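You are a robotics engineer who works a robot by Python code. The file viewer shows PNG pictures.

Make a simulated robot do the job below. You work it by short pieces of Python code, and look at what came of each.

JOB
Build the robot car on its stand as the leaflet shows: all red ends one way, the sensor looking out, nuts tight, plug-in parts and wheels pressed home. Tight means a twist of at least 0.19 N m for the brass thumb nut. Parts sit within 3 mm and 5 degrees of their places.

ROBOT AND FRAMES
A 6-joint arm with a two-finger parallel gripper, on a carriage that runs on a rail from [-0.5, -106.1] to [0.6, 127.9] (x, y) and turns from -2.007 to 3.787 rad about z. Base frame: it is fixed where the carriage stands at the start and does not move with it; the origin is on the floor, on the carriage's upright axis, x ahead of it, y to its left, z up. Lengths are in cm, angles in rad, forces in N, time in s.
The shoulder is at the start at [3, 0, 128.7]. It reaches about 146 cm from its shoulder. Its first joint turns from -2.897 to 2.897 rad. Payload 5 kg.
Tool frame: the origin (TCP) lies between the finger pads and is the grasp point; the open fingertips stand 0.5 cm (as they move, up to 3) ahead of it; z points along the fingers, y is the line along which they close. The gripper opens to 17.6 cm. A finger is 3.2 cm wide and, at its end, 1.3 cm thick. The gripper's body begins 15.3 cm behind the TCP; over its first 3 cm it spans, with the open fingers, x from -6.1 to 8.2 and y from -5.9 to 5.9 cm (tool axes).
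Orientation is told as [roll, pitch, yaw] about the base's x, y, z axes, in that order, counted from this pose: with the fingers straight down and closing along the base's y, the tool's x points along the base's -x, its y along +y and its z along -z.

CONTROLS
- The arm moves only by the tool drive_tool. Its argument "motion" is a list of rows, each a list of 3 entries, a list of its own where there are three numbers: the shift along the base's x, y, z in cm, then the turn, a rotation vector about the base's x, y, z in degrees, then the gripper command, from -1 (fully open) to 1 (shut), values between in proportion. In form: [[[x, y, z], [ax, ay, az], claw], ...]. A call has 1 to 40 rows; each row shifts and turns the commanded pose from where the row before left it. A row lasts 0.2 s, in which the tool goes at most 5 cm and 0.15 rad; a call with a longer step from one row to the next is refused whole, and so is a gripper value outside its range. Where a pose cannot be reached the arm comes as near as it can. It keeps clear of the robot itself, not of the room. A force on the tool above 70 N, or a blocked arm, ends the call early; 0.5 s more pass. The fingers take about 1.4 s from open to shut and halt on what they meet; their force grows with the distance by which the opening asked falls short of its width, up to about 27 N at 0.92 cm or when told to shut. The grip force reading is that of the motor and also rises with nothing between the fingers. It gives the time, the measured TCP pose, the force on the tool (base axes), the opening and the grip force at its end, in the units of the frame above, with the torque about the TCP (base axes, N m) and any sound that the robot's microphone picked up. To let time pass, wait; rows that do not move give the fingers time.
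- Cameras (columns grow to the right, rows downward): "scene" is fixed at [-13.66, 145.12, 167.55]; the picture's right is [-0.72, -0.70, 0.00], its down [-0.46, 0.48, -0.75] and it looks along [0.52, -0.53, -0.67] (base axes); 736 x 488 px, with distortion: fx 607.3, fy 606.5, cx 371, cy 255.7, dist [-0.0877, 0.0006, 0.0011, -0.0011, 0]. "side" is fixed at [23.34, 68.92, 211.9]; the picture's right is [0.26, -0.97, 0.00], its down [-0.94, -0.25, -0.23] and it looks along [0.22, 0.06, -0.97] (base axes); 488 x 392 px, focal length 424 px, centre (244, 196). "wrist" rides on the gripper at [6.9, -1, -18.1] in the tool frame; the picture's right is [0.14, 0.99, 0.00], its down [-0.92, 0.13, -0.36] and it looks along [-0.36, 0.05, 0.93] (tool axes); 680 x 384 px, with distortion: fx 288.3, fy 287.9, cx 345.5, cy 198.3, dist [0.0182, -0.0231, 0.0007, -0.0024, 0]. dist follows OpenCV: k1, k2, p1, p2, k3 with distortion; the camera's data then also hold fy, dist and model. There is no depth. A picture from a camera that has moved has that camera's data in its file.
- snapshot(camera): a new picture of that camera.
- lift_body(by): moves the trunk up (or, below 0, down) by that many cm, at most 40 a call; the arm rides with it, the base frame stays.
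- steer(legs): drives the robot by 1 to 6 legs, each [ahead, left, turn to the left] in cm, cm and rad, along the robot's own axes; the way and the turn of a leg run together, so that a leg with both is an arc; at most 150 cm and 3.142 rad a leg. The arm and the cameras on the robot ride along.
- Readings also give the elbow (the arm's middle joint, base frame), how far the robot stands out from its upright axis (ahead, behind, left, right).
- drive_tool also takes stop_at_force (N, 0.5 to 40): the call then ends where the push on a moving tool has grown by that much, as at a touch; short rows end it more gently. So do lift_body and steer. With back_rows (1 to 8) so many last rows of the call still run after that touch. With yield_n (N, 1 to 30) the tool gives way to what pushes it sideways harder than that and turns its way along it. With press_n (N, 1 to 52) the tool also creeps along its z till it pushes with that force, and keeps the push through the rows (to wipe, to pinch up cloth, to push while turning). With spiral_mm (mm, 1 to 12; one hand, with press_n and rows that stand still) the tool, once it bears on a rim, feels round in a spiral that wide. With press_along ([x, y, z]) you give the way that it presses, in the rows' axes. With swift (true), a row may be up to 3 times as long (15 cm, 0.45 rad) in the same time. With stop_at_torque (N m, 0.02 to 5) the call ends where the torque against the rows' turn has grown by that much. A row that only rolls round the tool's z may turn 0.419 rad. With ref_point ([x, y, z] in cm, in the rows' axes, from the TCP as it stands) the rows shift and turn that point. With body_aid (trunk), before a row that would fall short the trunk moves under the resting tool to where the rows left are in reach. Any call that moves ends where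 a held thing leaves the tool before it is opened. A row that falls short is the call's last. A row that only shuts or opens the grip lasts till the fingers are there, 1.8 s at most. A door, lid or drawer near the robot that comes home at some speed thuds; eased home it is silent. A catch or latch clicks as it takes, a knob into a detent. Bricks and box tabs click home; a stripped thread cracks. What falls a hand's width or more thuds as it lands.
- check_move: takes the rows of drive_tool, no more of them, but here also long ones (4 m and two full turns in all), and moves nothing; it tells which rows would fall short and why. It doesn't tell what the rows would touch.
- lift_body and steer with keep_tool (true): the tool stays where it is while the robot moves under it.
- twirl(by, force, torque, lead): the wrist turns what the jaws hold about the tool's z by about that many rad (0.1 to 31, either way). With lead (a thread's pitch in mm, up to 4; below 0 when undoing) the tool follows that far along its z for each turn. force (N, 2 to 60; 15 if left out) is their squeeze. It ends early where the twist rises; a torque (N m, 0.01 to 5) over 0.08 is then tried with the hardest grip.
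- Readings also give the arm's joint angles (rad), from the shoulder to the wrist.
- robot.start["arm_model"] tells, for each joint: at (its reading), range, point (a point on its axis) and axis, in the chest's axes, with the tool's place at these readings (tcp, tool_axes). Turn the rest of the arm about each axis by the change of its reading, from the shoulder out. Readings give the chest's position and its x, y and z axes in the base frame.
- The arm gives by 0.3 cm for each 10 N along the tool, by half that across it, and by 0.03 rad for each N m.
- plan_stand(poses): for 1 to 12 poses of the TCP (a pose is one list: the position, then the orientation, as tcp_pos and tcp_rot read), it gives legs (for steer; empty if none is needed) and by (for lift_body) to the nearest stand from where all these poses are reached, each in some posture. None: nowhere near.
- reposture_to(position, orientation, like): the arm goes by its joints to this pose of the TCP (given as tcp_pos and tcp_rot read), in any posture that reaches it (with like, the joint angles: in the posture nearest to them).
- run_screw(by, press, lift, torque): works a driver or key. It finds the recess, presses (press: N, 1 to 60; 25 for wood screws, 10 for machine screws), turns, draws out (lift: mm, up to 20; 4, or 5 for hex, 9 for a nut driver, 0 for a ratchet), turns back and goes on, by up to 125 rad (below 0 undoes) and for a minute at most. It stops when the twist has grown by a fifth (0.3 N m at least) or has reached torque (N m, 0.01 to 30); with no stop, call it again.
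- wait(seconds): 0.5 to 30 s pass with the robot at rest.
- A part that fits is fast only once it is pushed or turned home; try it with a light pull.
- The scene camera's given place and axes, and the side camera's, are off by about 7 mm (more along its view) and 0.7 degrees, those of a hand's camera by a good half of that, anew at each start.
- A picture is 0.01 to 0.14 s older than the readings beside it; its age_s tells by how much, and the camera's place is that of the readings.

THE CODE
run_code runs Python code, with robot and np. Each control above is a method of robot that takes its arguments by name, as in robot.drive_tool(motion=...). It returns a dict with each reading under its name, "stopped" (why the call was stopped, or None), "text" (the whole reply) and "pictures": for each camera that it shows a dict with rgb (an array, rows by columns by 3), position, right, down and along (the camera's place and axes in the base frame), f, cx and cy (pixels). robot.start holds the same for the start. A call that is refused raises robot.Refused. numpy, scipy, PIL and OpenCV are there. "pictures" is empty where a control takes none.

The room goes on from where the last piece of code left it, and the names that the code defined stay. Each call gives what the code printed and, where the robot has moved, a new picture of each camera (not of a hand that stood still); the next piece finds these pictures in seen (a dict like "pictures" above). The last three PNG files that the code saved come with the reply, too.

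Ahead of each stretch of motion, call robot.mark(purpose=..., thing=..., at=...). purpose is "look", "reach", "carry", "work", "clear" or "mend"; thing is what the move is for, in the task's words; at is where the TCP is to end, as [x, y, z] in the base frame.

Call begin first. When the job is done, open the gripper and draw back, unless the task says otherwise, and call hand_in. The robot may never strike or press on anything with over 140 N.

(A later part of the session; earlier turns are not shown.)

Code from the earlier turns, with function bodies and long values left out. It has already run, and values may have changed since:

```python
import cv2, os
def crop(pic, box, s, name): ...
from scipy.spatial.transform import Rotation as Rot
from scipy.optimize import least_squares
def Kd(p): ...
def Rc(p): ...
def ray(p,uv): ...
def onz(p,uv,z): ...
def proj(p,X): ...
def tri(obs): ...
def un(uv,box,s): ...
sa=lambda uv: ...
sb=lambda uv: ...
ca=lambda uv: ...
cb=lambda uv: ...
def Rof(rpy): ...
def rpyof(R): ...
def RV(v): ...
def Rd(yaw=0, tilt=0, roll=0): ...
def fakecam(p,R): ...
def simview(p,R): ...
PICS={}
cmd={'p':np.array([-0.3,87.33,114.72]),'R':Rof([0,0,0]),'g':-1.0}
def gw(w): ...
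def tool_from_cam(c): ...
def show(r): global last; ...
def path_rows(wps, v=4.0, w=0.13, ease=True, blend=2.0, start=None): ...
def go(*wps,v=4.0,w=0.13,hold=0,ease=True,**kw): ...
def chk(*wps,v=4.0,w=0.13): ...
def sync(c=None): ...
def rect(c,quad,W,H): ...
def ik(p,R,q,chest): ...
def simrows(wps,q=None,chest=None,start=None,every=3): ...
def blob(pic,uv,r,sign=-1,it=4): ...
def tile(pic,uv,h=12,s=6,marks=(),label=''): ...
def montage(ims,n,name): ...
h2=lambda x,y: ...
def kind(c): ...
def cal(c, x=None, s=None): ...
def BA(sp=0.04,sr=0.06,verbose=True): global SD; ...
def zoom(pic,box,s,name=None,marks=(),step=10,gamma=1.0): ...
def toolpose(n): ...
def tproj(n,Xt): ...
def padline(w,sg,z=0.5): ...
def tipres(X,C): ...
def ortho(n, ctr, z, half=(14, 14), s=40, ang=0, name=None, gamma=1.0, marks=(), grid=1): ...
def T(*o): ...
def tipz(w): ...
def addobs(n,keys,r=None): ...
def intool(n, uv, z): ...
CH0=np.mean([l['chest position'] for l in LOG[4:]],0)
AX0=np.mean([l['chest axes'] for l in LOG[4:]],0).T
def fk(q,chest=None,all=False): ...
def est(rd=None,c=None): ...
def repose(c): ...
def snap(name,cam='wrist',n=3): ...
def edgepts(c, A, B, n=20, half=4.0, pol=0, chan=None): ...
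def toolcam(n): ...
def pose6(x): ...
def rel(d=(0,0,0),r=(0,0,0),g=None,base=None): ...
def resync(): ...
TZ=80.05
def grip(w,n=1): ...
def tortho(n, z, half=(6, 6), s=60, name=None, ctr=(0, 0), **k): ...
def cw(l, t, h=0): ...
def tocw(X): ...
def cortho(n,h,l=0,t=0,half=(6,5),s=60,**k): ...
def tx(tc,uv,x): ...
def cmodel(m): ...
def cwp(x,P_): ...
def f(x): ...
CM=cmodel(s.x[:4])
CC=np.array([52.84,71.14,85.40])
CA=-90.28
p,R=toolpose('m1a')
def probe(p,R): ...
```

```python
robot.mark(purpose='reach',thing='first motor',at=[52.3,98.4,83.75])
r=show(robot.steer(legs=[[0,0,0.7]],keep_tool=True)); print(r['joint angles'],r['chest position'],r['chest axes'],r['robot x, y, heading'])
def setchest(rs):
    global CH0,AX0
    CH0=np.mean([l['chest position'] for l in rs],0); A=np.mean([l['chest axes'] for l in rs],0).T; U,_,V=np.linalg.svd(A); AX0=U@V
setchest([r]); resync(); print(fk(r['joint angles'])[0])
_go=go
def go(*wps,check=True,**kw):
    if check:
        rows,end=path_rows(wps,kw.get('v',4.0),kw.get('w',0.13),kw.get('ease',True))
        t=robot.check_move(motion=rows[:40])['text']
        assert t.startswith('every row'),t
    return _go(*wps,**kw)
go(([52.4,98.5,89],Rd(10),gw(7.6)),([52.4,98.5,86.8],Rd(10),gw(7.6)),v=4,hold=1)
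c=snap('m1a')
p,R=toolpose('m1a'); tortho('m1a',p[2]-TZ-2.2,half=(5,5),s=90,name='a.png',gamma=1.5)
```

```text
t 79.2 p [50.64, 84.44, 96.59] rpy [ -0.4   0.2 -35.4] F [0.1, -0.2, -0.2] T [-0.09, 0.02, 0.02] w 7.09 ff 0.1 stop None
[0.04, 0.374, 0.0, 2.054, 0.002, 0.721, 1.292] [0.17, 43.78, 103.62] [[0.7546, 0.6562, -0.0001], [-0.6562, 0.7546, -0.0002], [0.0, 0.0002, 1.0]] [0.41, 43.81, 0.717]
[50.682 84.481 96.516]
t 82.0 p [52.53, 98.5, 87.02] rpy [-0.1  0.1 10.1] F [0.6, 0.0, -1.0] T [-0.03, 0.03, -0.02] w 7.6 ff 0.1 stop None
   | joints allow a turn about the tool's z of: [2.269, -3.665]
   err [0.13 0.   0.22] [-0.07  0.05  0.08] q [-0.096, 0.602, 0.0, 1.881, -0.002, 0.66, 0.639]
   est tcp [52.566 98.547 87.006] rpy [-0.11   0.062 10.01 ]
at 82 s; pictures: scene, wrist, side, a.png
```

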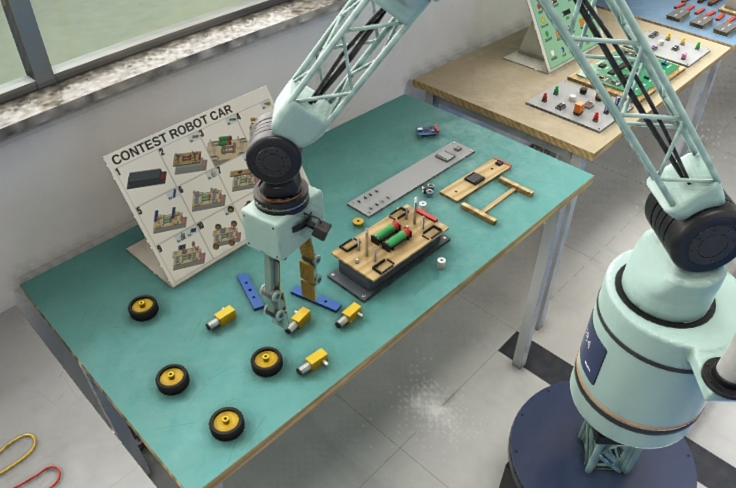

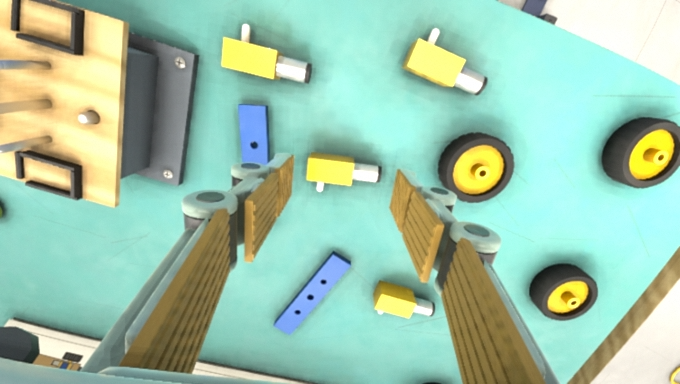

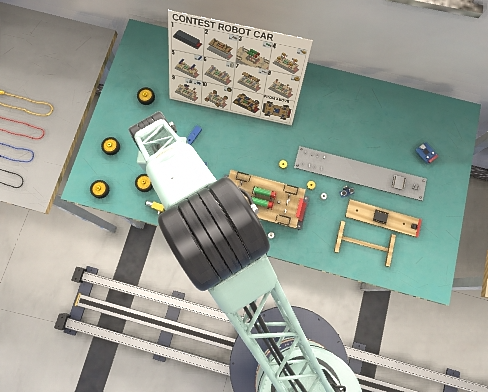

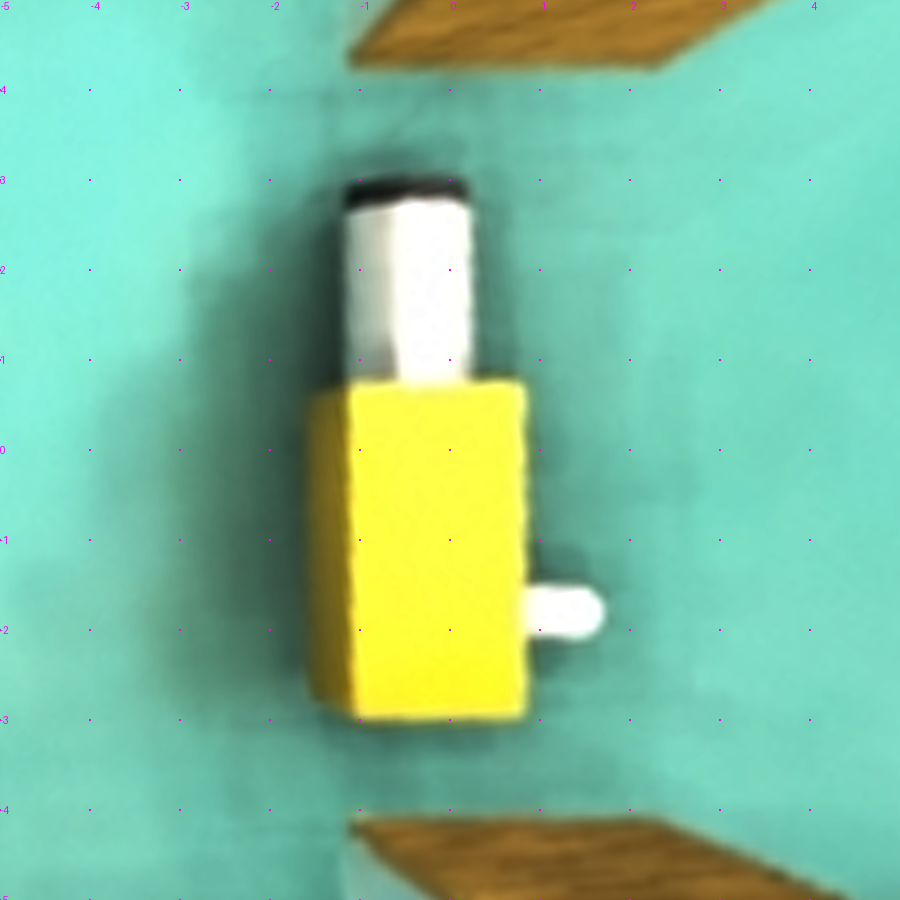

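```python
def fitrect(c,ctr,ang,L,W,z,chan=(.5,.5,-1),sides=((0,.1,.9),(1,.1,.9),(2,.1,.9),(3,.1,.9)),half=4.0,pol=1,it=3,axes=None):
    # rectangle L (along ang) x W at height z; returns centre, angle, fitted L, W and rms
    x=np.array([ctr[0],ctr[1],ang,L,W],float)
    def cor(x):
        a=np.radians(x[2]);U=np.array([np.cos(a),np.sin(a),0]);V=np.array([-np.sin(a),np.cos(a),0]);C=np.array([x[0],x[1],z])
        return [C+sx*x[3]/2*U+sy*x[4]/2*V for sx,sy in((1,-1),(1,1),(-1,1),(-1,-1),(1,-1))]
    for k in range(it):
        Q=cor(x); E=[]; uc=proj(c,np.mean(Q[:4],0))[0]
        for i,a,b in sides:
            A=Q[i]*(1-a)+Q[i+1]*a;B=Q[i]*(1-b)+Q[i+1]*b; u,u2=proj(c,[A,B]); d=u2-u; nn=np.array([-d[1],d[0]]); sg=np.sign(nn@(uc-u))
            for u_,n_,t in edgepts(c,A,B,12,half if k==0 else 2.5,pol=sg*pol,chan=chan): E.append((i,a+(b-a)*t,u_,n_))
        def f(y):
            Q=cor(y); X=np.array([Q[i]*(1-t)+Q[i+1]*t for i,t,_,_ in E]); r=((proj(c,X)-np.array([e[2] for e in E]))*np.array([e[3] for e in E])).sum(1)
            return np.r_[r,(y[3]-L)/.3,(y[4]-W)/.3]
        s=least_squares(f,x,loss='soft_l1',f_scale=.4); x=s.x
    return x,float(np.sqrt((s.fun**2).mean())),np.array(cor(x))
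def yawof(R): return np.degrees(rpyof(R))[2]
def motor_at(n,guess,ang,z=None,half=6):
    x,e,Q=fitrect(cal(n),guess,ang,3.72,1.92,TZ+2.2 if z is None else z,half=half); print('   motor',x,'rms',round(e,2)); return x,Q
x,Q=motor_at('m1a',(52.6,97.4),100)
def corr(n,p_t,yaw_t,tilt=True):
    # commanded pose that brings the tool, as it really stands in picture n, to p_t / yaw_t (upright)
    p,R=toolpose(n); Rt=Rd(yaw_t) if np.isscalar(yaw_t) else yaw_t; dR=Rt@R.T
    rv=Rot.from_matrix(dR).as_rotvec()
    if not tilt: rv[:2]=0
    return cmd['p']+(np.array(p_t)-p),Rot.from_rotvec(rv).as_matrix()@cmd['R']
def pick_motor(n,x,yoff):
    a=np.radians(x[2]); pt=np.array([x[0]+1.2*np.cos(a),x[1]+1.2*np.sin(a),83.75]); pc,Rc_=corr(n,pt,x[2]+yoff)
    go((pc+[0,0,1.5],Rc_,None),(pc,Rc_,None),v=1.2)
    grip(5.0); p,R=est(); assert 5.8<last['width']<6.4; return p[2]-(TZ+2.2)
zt=pick_motor('m1a',x,-90); print('top face at tool z',zt)
robot.mark(purpose='carry',thing='first motor into the front far pocket',at=cw(6.3,4.82,3.7).round(2).tolist())
tg=cw(6.3,4.82,0)
go(rel([0,0,3]),([59,88,92.5],Rd(3),None),([60.5,72,92.5],Rd(CA+90),None),([tg[0]+.8,tg[1],92.2],Rd(CA+90),None),([tg[0],tg[1],90.8],Rd(CA+90),None),v=4,hold=1)
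c=snap('m1b')
```

```text
motor [ 52.602  97.401 100.654   3.712   1.979] rms 0.22
t 83.3 p [52.35, 98.5, 83.77] rpy [-0.2  0.2 10.5] F [0.3, -0.6, -0.4] T [0.02, 0.04, 0.01] w 7.6 ff 0.1 stop None
   | joints allow a turn about the tool's z of: [2.269, -3.491]
   err [ 0.14 -0.03  0.23] [-0.38  0.17 -0.1 ] q [-0.098, 0.641, 0.0, 1.899, -0.002, 0.607, 0.632]
t 84.0 p [52.32, 98.54, 83.77] rpy [ 0.1 -0.3 10.6] F [-0.3, -0.2, 0.0] T [0.02, -0.01, 0.0] w 6.11 ff 27.0 stop None
   | mean force: [-0.35, 0.18, 0.02] | joints allow a turn about the tool's z of: [2.269, -3.491]
top face at tool z 1.4411452324832226
t 87.4 p [57.75, 65.09, 90.99] rpy [ 0.1  0.  -0.3] F [-0.7, 1.1, -0.1] T [-0.01, -0.02, -0.02] w 6.11 ff 26.1 stop None
   | joints allow a turn about the tool's z of: [2.618, -3.316]
   err [0.12 0.27 0.19] [ 0.06 -0.   -0.01] q [0.38, 0.405, 0.0, 2.173, 0.005, 0.564, 0.335]
   est tcp [57.802 65.109 91.   ] rpy [ 0.102  0.044 -0.24 ]
at 87 s; pictures: scene, wrist, side
```

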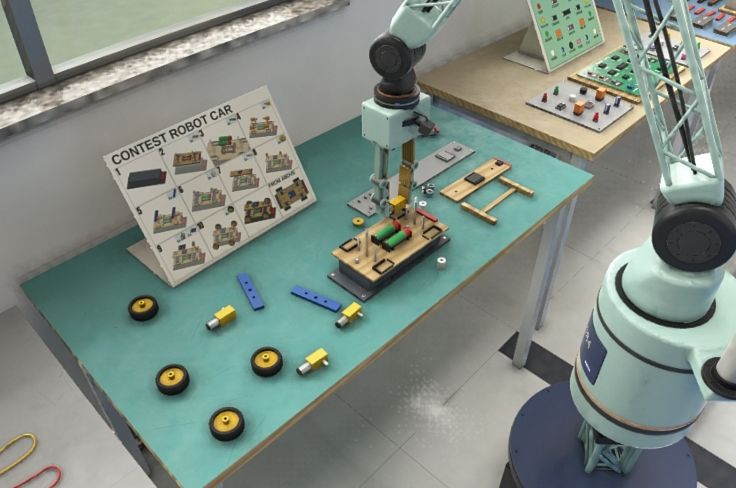

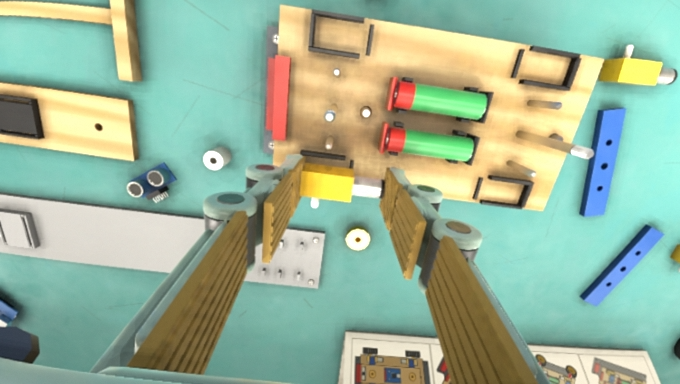

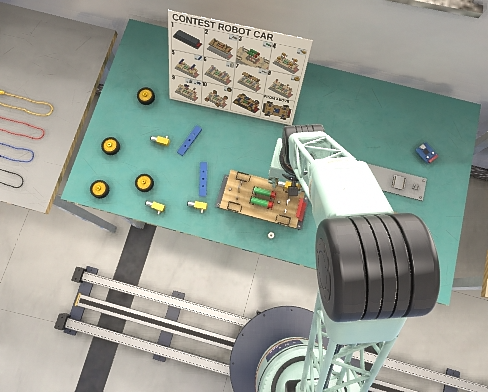

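```python
def fingermask(n,extra=6):
    # rough image region hidden by the fingers
    w=PICS[n]['read']['width']; tc=toolcam(n); m=np.zeros((384,680),np.uint8)
    for sg in(-1,1):
        for za,zb,ya,yb,yc,yd in((tipz(w),-.5,w/2,w/2+1.4,w/2,w/2+1.8),(-.5,-7.8,w/2,w/2+2.9,w/2,w/2+3.1),(-7,-14,w/2+.3,w/2+3,2.2,5.5)):
            X=np.array([[x,sg*y,z] for x in(-1.9,1.9) for y,z in((ya,za),(yb,za),(yc,zb),(yd,zb))]); X=X[((X-tc['position'])@tc['along'])>1]
            Xc=(X-tc['position'])@Rc(tc); u=Xc[:,:2]/Xc[:,2:]*tc['f']+[tc['cx'],tc['cy']]
            cv2.fillConvexPoly(m,cv2.convexHull(u.astype(np.int32)),1)
    m[365:]=1
    return cv2.dilate(m,np.ones((extra,extra),np.uint8))>0
CL,CW=12.0,6.22
def chassis_at(n,keys=None,excl=None,verbose=True,edges=True):
    c=cal(n); m=fingermask(n); x=np.array([CC[0],CC[1],CA]); F=[];E=[]
    if excl is not None:
        mm=np.zeros(m.shape,np.uint8)
        for q in excl: cv2.fillConvexPoly(mm,cv2.convexHull(proj(c,q).astype(np.int32)),1)
        m|=cv2.dilate(mm,np.ones((7,7),np.uint8))>0
    ok=lambda u:3<u[0]<676 and 3<u[1]<380 and not m[int(u[1]),int(u[0])]
    for k in (keys if keys is not None else CM):
        X=cwp(x,CM[k])[0]; u=proj(c,X)[0]; v=X-c['position']
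        if not ok(u) or np.hypot(v[0],v[1])>0.45*abs(v[2]): continue
        b=blob(PICS[n],u,(.45 if k[0]=='r' else .3)*288/np.linalg.norm(v),1)
        if b and np.hypot(*(b-u))<4: F.append((k,np.array(b)))
    if edges:
        S=[((-CL,s*CW,0),(-10.2,s*CW,0)) for s in(-1,1)]+[((10.2,s*CW,0),(CL,s*CW,0)) for s in(-1,1)]+[((-5,s*CW,0),(5,s*CW,0)) for s in(-1,1)]+[((-CL,-6,0),(-CL,6,0))]+[((CL,s*3.6,0),(CL,s*6,0)) for s in(-1,1)]
        lc=tocw(c['position'])
        for a,b in S:
            a=np.array(a,float);b=np.array(b,float)
            if a[1]==b[1] and lc[1]*np.sign(a[1])>CW or a[0]==b[0] and lc[0]*np.sign(a[0])>CL: continue
            for u,nn,t in edgepts(c,cwp(x,a)[0],cwp(x,b)[0],int(np.linalg.norm(b-a)*1.5)+2,3.5,chan=[1,0,-1]):
                if ok(u) and 0.05<t<0.95: E.append((a*(1-t)+b*t,u,nn))
    def f(y):
        r=[(y-x)/[.3,.3,1.]]
        for k,b in F: r.append((proj(c,cwp(y,CM[k]))[0]-b)/.3)
        if E: r.append(((proj(c,cwp(y,np.array([e[0] for e in E])))-np.array([e[1] for e in E]))*np.array([e[2] for e in E])).sum(1)/.7)
        return np.concatenate(r)
    s=least_squares(f,x,loss='cauchy',f_scale=1.)
    if verbose: print('   chassis',s.x,[k for k,_ in F],len(E),'rms',round(float(np.sqrt(np.median(s.fun**2))),2))
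    return s.x
def rectl(l0,l1,t0,t1): return np.array([[l0,t0],[l1,t0],[l1,t1],[l0,t1],[l0,t0]])
def cview(n,xc,h,l,t,half=(5,5),s=80,marks=(),**k):
    q=cwp(xc,[l,t,h])[0]; return ortho(n,q[:2],q[2],half,s,ang=xc[2],marks=[(np.atleast_2d(m)[:,:2]-[l,t],col) for m,col in marks],**k)
def motor_in_hand(n,zt,sgn):
    p,R=toolpose(n); q=p+R@[0,-1.2*sgn,zt]; return motor_at(n,q[:2],yawof(R)+90*sgn,z=q[2],half=4)
xm,Q=motor_in_hand('m1b',zt,1)
xc=chassis_at('m1b',excl=[np.r_[Q,Q-[0,0,2.2]]])
PK=[(rectl(sl*5.6,sl*9.4,st*3.83,st*5.81),'red') for sl in(-1,1) for st in(-1,1)]
montage([cview('m1b',xc,.6,7.5,0,(5,7.5),70,PK),cview('m1b',xc,.6,-7.5,0,(5,7.5),70,PK)],2,'a.png')
zoom('m1b',(280,140,400,220),9,'b.png',marks=[(proj(cal('m1b'),Q),'red')])
```

```text
motor [57.768 63.932 90.069  3.649  1.952] rms 0.27
   chassis [ 52.711  71.204 -90.137] ['rodF', 'g1aFp', 'g1aFm'] 45 rms 0.29
at 87 s; pictures: a.png, b.png
```

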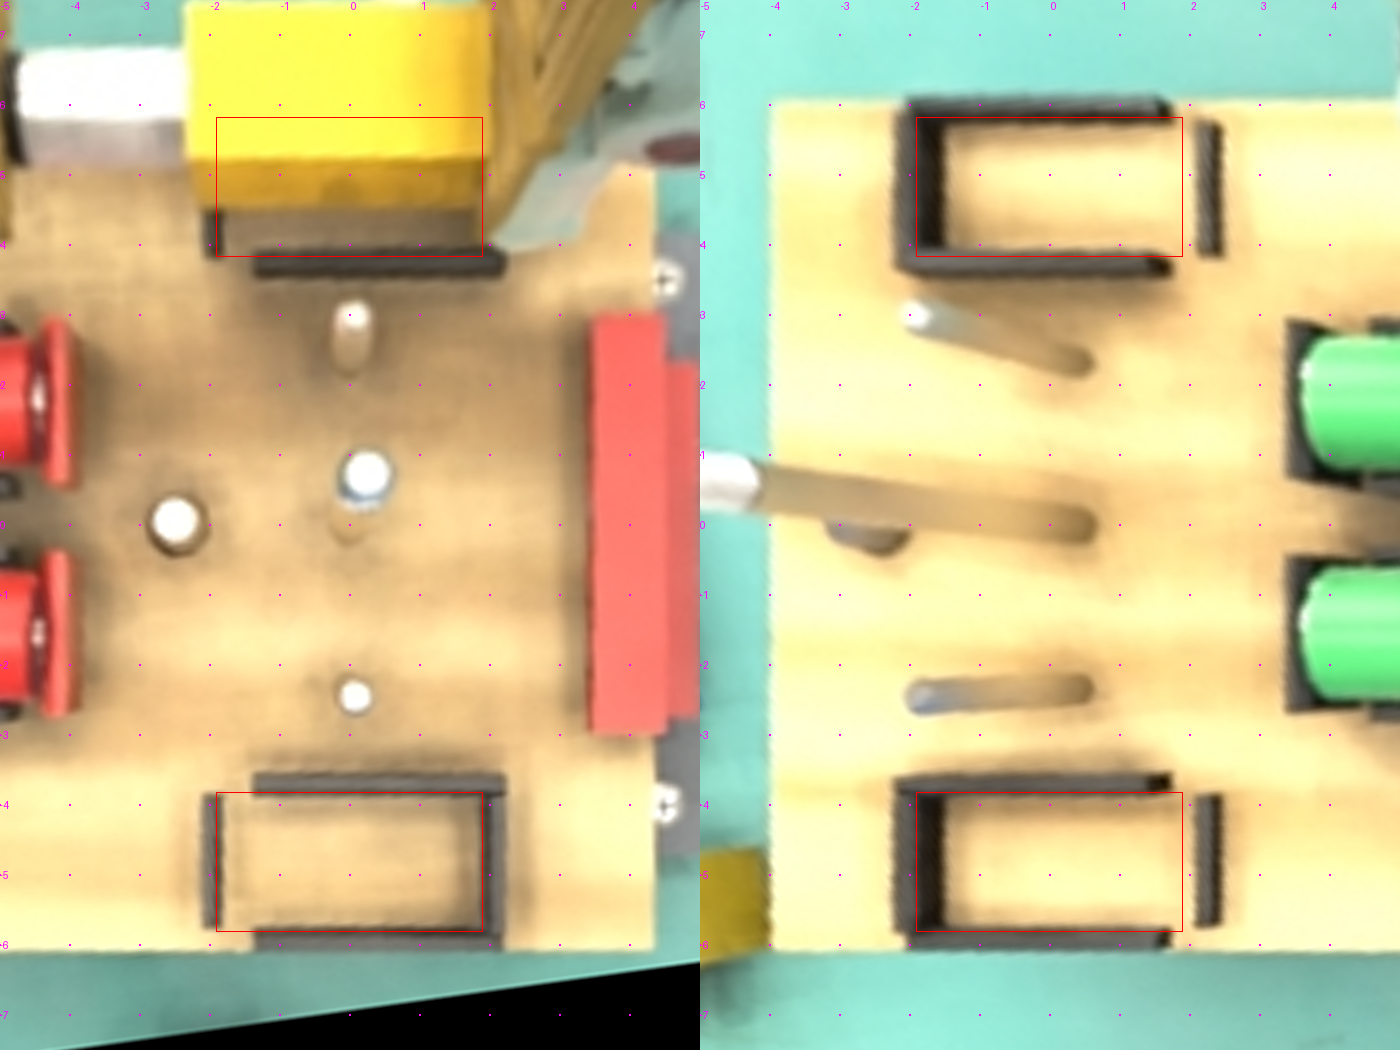

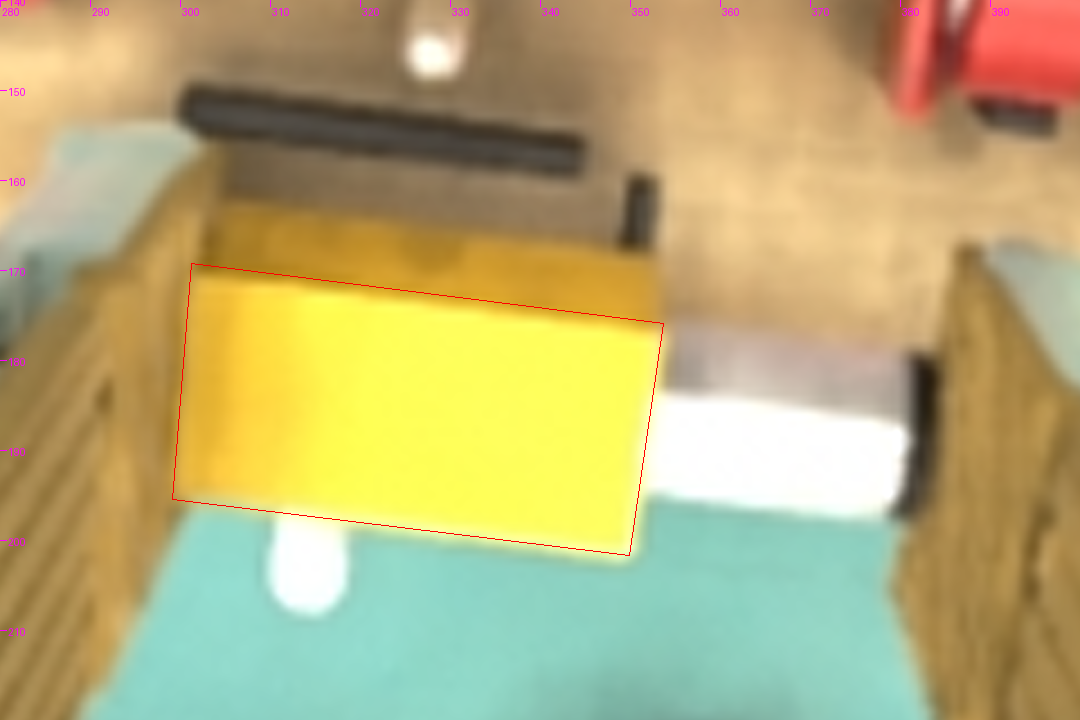

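```python
def seat_motor(n,xm,xc,l,t,zt):
    p,R=toolpose(n); tg=cwp(xc,[l,t,0])[0]; dy=((xc[2]-xm[2]+90)%180)-90
    d=np.r_[tg[:2]-xm[:2],0]; drop=p[2]-zt-2.2-CC[2]; print('   corr',d,dy,'drop',drop)
    go(rel(d+[0,0,-(drop-1.0)],[0,0,dy]),rel(d+[0,0,-drop-.5],[0,0,dy]),v=0.35,stop_at_force=5)
    p,R=est(); print('   motor bottom over chassis',round(p[2]-zt-2.2-CC[2],2))
seat_motor('m1b',xm,xc,7.5,4.82,zt)
c=snap('m1c'); xm,Q=motor_in_hand('m1c',zt,1); xc=chassis_at('m1c',excl=[np.r_[Q,Q-[0,0,2.2]]]); print(cwp(xc,[7.5,4.82,0])[0][:2]-xm[:2])
zoom('m1c',(280,140,400,220),9,'b.png',marks=[(proj(cal('m1c'),Q),'red')])
```

```text
corr [-0.255 -0.239  0.   ] -0.20556123283506622 drop 1.9589264476741448
t 89.2 p [57.51, 64.55, 89.75] rpy [ 0.1  0.  -0.3] F [-0.2, 0.1, 0.9] T [-0.01, -0.01, -0.02] w 6.11 ff 26.9 stop stopped in row 7: the force on the tool changed by as much as was asked; the commanded pose now lies on the row's line, as far along as the tool got
   | joints allow a turn about the tool's z of: [2.618, -3.316] | stopped in row 7: the force on the tool changed by as much as was asked; the commanded pose now lies on the row's line, as far along as the tool got
   err [ 0.14 -0.03  1.41] [ 0.06 -0.    0.2 ] q [0.386, 0.417, 0.0, 2.19, 0.003, 0.534, 0.332]
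   motor bottom over chassis 0.76
   est tcp [57.574 64.659 89.79 ] rpy [ 0.09  -0.011 -0.286]
   motor [57.545 63.481 90.029  3.646  1.936] rms 0.23
   chassis [ 52.814  71.133 -90.436] ['rodF', 'g1aFp', 'g1aFm'] 44 rms 0.35
[0.032 0.115]
at 89 s; pictures: scene, wrist, side, b.png
```

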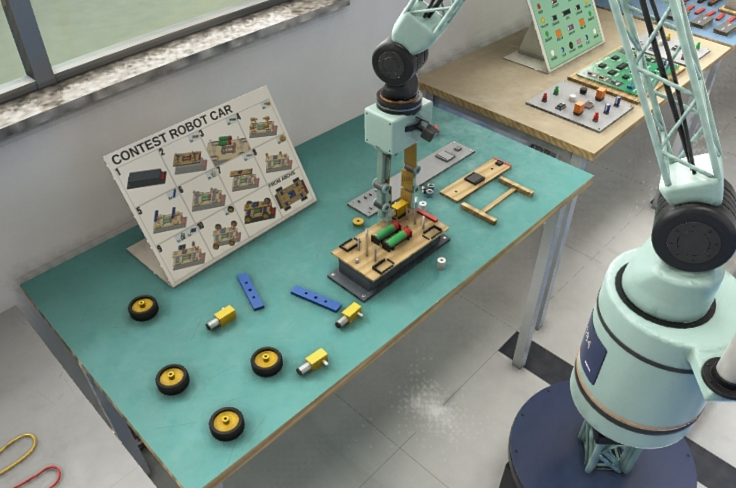

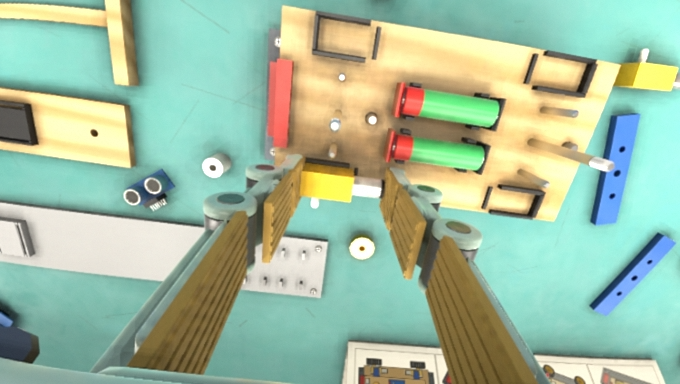

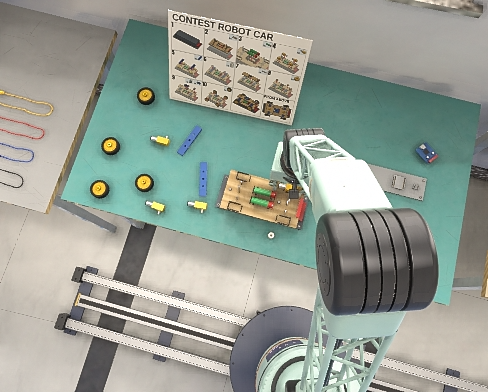

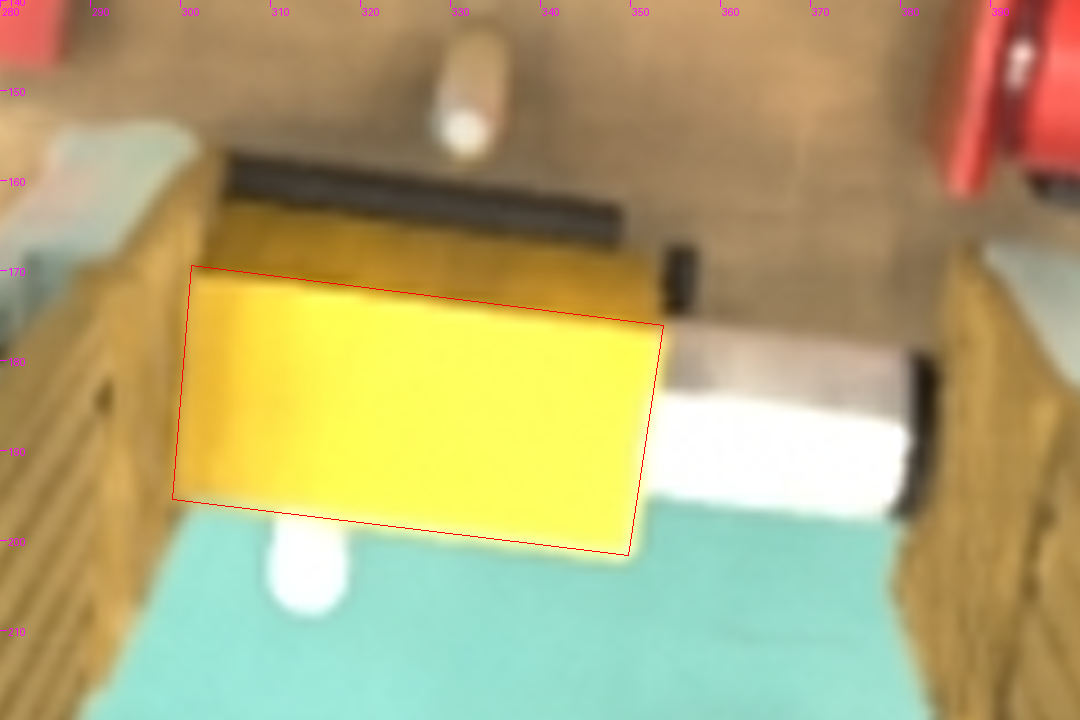

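```python
def zsync():
    p,R=est(); cmd['p'][2]=p[2]
zsync()
go(rel([0.02,0.13,0.05],[0,0,-.3]),rel([0.02,0.13,-1.2],[0,0,-.3]),v=0.2,stop_at_force=5)
p,R=est(); print('   motor bottom over chassis',round(p[2]-zt-2.2-CC[2],2))
c=snap('m1d'); xm,Q=motor_in_hand('m1d',zt,1); xc=chassis_at('m1d',excl=[np.r_[Q,Q-[0,0,2.2]]]); print(cwp(xc,[7.5,4.82,0])[0][:2]-xm[:2])
zoom('m1d',(280,140,400,220),9,'b.png',marks=[(proj(cal('m1d'),Q),'red')])
```

```text
t 90.5 p [57.48, 64.59, 89.77] rpy [-0.1 -0.1 -0.7] F [1.4, -0.6, 1.7] T [0.01, -0.06, 0.04] w 6.11 ff 26.6 stop stopped in row 4: the force on the tool changed by as much as was asked; the commanded pose now lies on the row's line, as far along as the tool got
   | joints allow a turn about the tool's z of: [2.618, -3.316] | stopped in row 4: the force on the tool changed by as much as was asked; the commanded pose now lies on the row's line, as far along as the tool got
   err [ 0.09 -0.12  1.17] [-0.06 -0.11  0.1 ] q [0.384, 0.415, 0.0, 2.192, 0.002, 0.532, 0.342]
   motor bottom over chassis 0.81
   est tcp [57.533 64.687 89.848] rpy [ 0.06  -0.12  -0.686]
   motor [57.509 63.51  89.569  3.647  1.921] rms 0.2
   chassis [ 52.8    71.127 -90.413] ['rodF', 'g1aFp', 'g1aFm'] 44 rms 0.33
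[0.057 0.082]
at 91 s; pictures: scene, wrist, side, b.png
```

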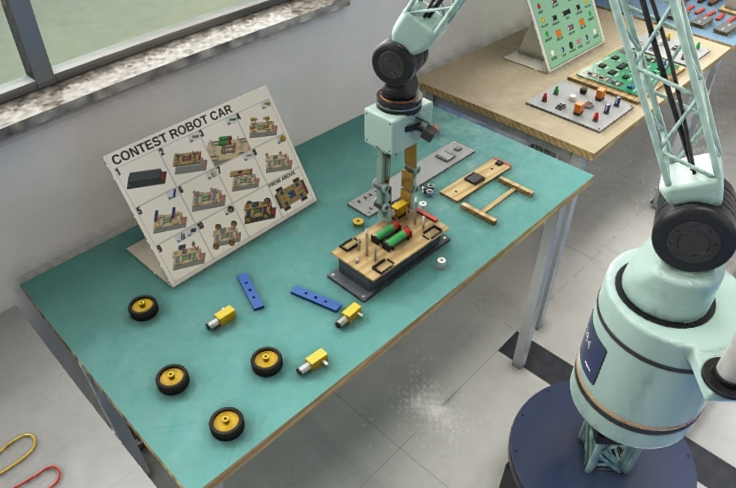

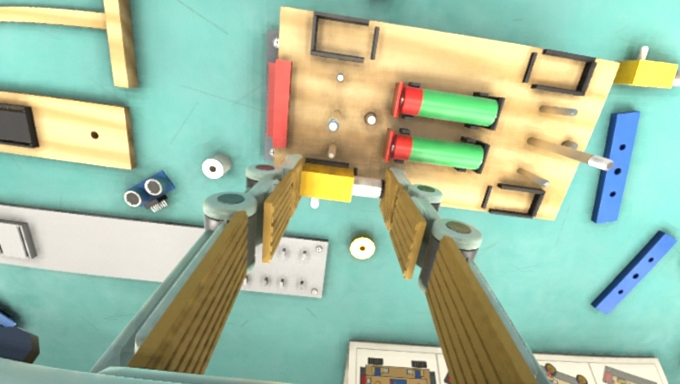

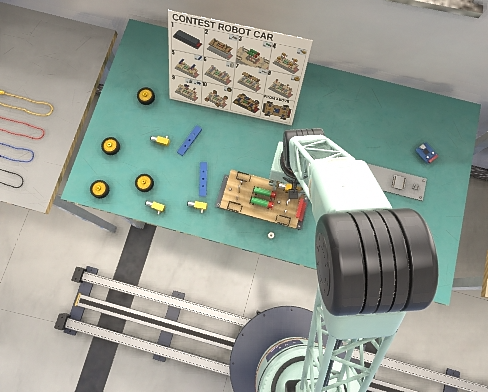

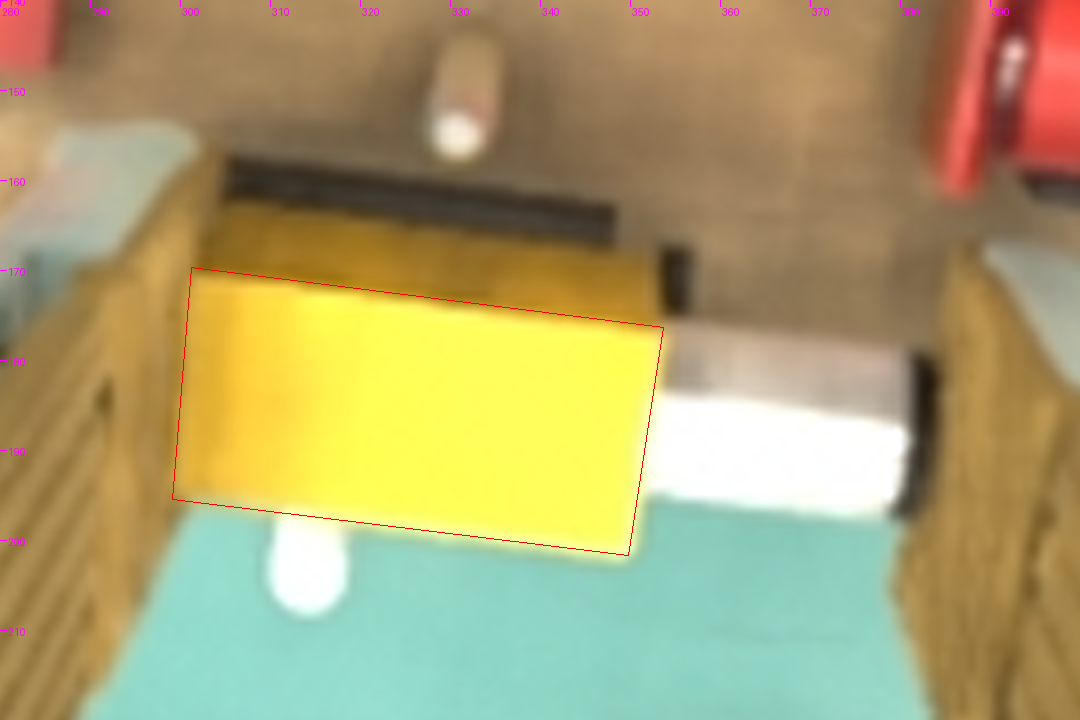

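```python
zsync()
go(rel([0.09,0.14,0.25]),rel([0.09,0.14,-1.2]),v=0.2,stop_at_force=5)
p,R=est(); print('   motor bottom over chassis',round(p[2]-zt-2.2-CC[2],2))
c=snap('m1d'); xm,Q=motor_in_hand('m1d',zt,1); xc=chassis_at('m1d',excl=[np.r_[Q,Q-[0,0,2.2]]]); print(cwp(xc,[7.5,4.82,0])[0][:2]-xm[:2])
zoom('m1d',(280,140,400,220),9,'b.png',marks=[(proj(cal('m1d'),Q),'red')])
```

```text
t 92.3 p [57.37, 64.88, 89.93] rpy [ 0.1  0.  -0.8] F [0.4, 0.2, 1.1] T [0.01, 0.02, -0.02] w 6.11 ff 27.0 stop stopped in row 6: the force on the tool changed by as much as was asked; the commanded pose now lies on the row's line, as far along as the tool got
   | joints allow a turn about the tool's z of: [2.618, -3.316] | stopped in row 6: the force on the tool changed by as much as was asked; the commanded pose now lies on the row's line, as far along as the tool got
   err [-0.11  0.03  1.28] [ 0.06 -0.   -0.02] q [0.382, 0.415, 0.0, 2.19, 0.002, 0.534, 0.346]
   motor bottom over chassis 0.9
   est tcp [57.488 64.873 89.903] rpy [ 0.069 -0.067 -0.798]
   motor [57.458 63.695 89.513  3.649  1.926] rms 0.22
   chassis [ 52.807  71.115 -90.449] ['rodF', 'g1aFp', 'g1aFm'] 45 rms 0.4
[ 0.11  -0.118]
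at 92 s; pictures: scene, wrist, side, b.png
```

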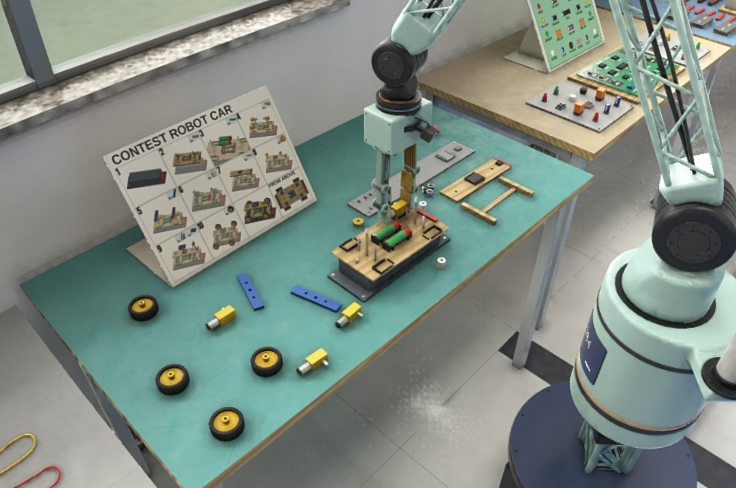

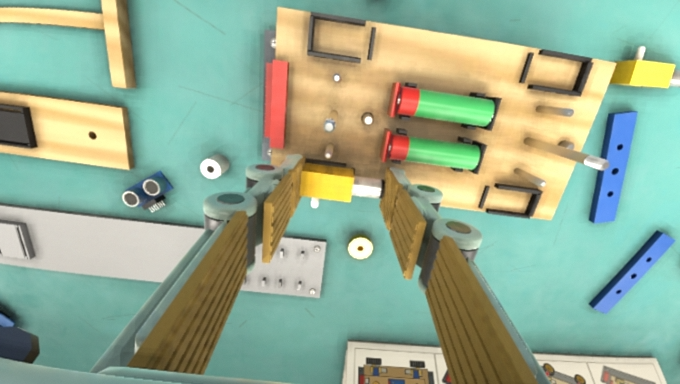

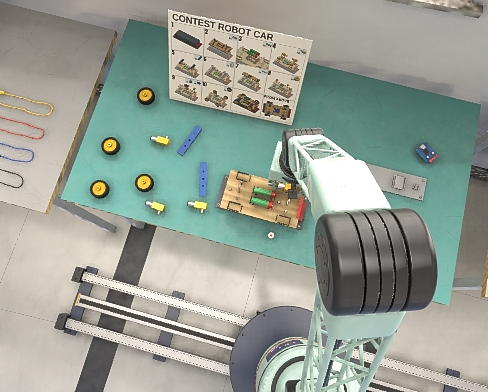

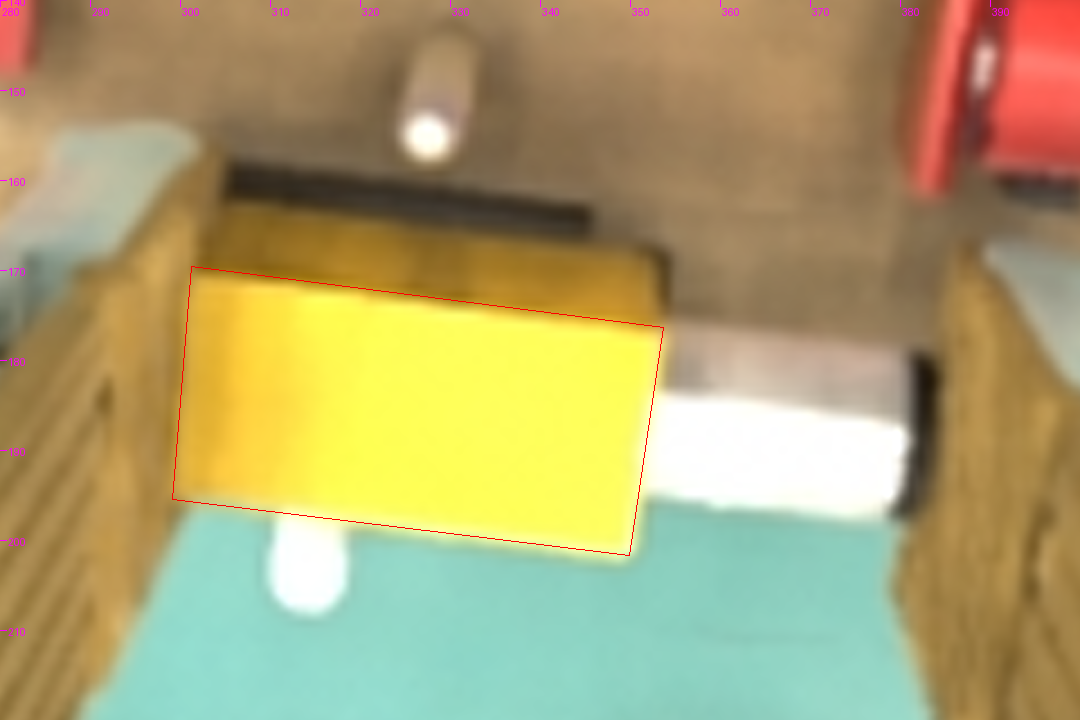

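```python
def still(n): return [[[0,0,0],[0,0,0],cmd['g']]]*n
r=show(robot.drive_tool(motion=still(3),press_n=6,spiral_mm=3))
p,R=est(); print('   motor bottom over chassis',round(p[2]-zt-2.2-CC[2],2))
c=snap('m1e'); xm,Q=motor_in_hand('m1e',zt,1); xc=chassis_at('m1e',excl=[np.r_[Q,Q-[0,0,2.2]]]); print(cwp(xc,[7.5,4.82,0])[0][:2]-xm[:2])
zoom('m1e',(280,140,400,220),9,'b.png',marks=[(proj(cal('m1e'),Q),'red')])
```

```text
t 97.9 p [57.7, 64.74, 89.22] rpy [ 0.1  0.  -0.8] F [0.6, 0.2, -0.1] T [0.02, -0.02, -0.01] w 6.11 ff 26.5 stop stopped in row 3: it sank and bears again, or is held from two sides; the commanded pose is now the measured one
   | mean force: [-0.45, -0.02, 4.63] | joints allow a turn about the tool's z of: [2.618, -3.316] | the tool went since the first touch: [0.13, -0.12, -0.68] | stopped in row 3: it sank and bears again, or is held from two sides; the commanded pose is now the measured one
   motor bottom over chassis 0.16
   est tcp [57.621 64.75  89.173] rpy [ 0.036  0.002 -0.737]
   motor [57.594 63.573 89.42   3.65   1.921] rms 0.19
   chassis [ 52.807  71.113 -90.391] ['rodF', 'g1aFp', 'g1aFm'] 43 rms 0.4
[-0.019  0.007]
at 98 s; pictures: scene, wrist, side, b.png
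```

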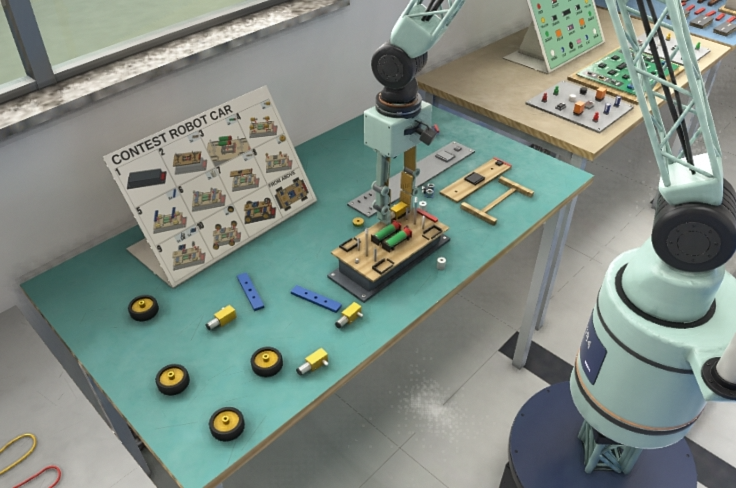

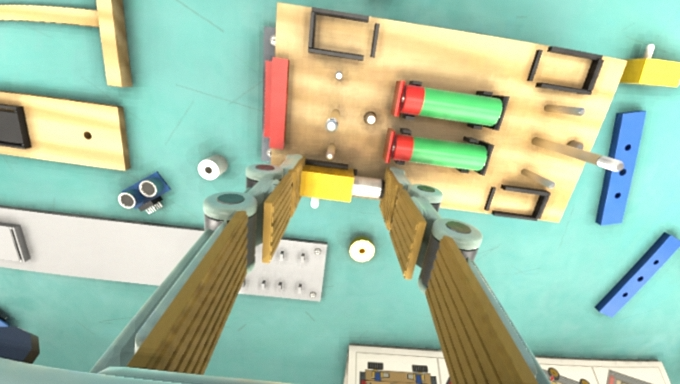

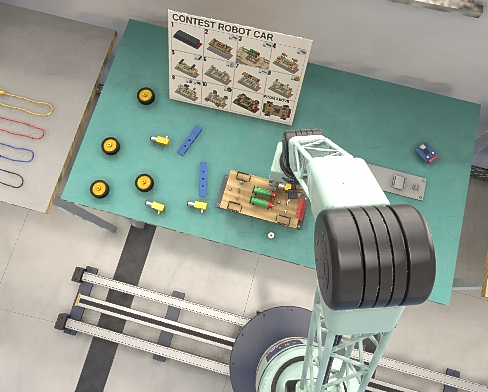

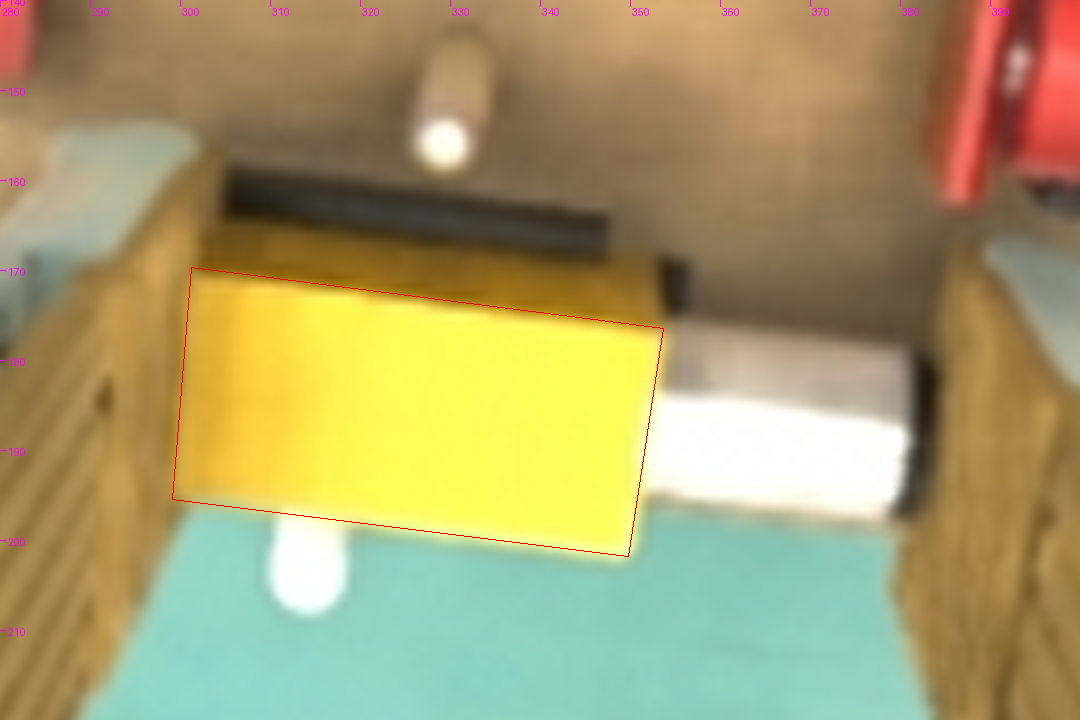

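```python
TZ=79.95
MG={}
for nm,uv,ang in(('M4',(394,303),78),('M1',(249,57),95),('M3',(437,62),84)):
    g=onz(cal('m1a'),uv,TZ+2.2); MG[nm],_=motor_at('m1a',g[:2],ang)
def mcenter(x): a=np.radians(x[2]); return np.array([x[0]+1.2*np.cos(a),x[1]+1.2*np.sin(a)])
resync()
robot.mark(purpose='clear',thing='first motor',at=[57.6,64.75,93])
grip(7.4)
q=mcenter(MG['M4']); yw=MG['M4'][2]-90
robot.mark(purpose='reach',thing='second motor',at=[*q.round(2),83.7])
go(rel([0,0,2.2]),([60.5,67,93],None,None),([62,90,91],Rd(yw),gw(7.6)),([*q,88.5],Rd(yw),None),([*q,86.5],Rd(yw),None),v=4.2,hold=1)
c=snap('m2a'); x,Q=motor_at('m2a',MG['M4'][:2],MG['M4'][2])
zoom('m2a',(270,130,420,220),7,'b.png',marks=[(proj(cal('m2a'),Q),'red')])
s=snap('sc6','scene',3); zoom('sc6',(320,185,460,300),8,'a.png')
```

```text
motor [ 63.742 107.292  91.151   4.161   2.101] rms 0.7
   motor [46.446 89.611 94.734  3.784  1.947] rms 0.14
   motor [ 42.722 102.166  86.391   3.998   2.157] rms 0.45
t 98.6 p [57.7, 64.74, 89.22] rpy [ 0.1  0.  -0.8] F [-0.6, 0.0, 0.4] T [0.04, 0.01, 0.02] w 7.39 ff 0.1 stop None
   | mean force: [-0.07, -0.28, 0.26] | joints allow a turn about the tool's z of: [2.618, -3.316]
t 101.9 p [64.22, 108.7, 86.37] rpy [-0.3 -0.2  1.1] F [-0.6, 0.4, 0.3] T [0.03, -0.01, 0.01] w 7.62 ff 0.2 stop None
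   | joints allow a turn about the tool's z of: [2.094, -3.665]
   err [ 0.5   0.21 -0.13] [-0.28 -0.23 -0.01] q [-0.082, 0.785, 0.0, 1.485, -0.007, 0.874, 0.782]
   est tcp [ 64.081 108.563  86.385] rpy [-0.31  -0.14   1.165]
   motor [ 63.914 107.503  89.37    3.714   1.968] rms 0.22
at 102 s; pictures: scene, wrist, side, b.png, a.png
```

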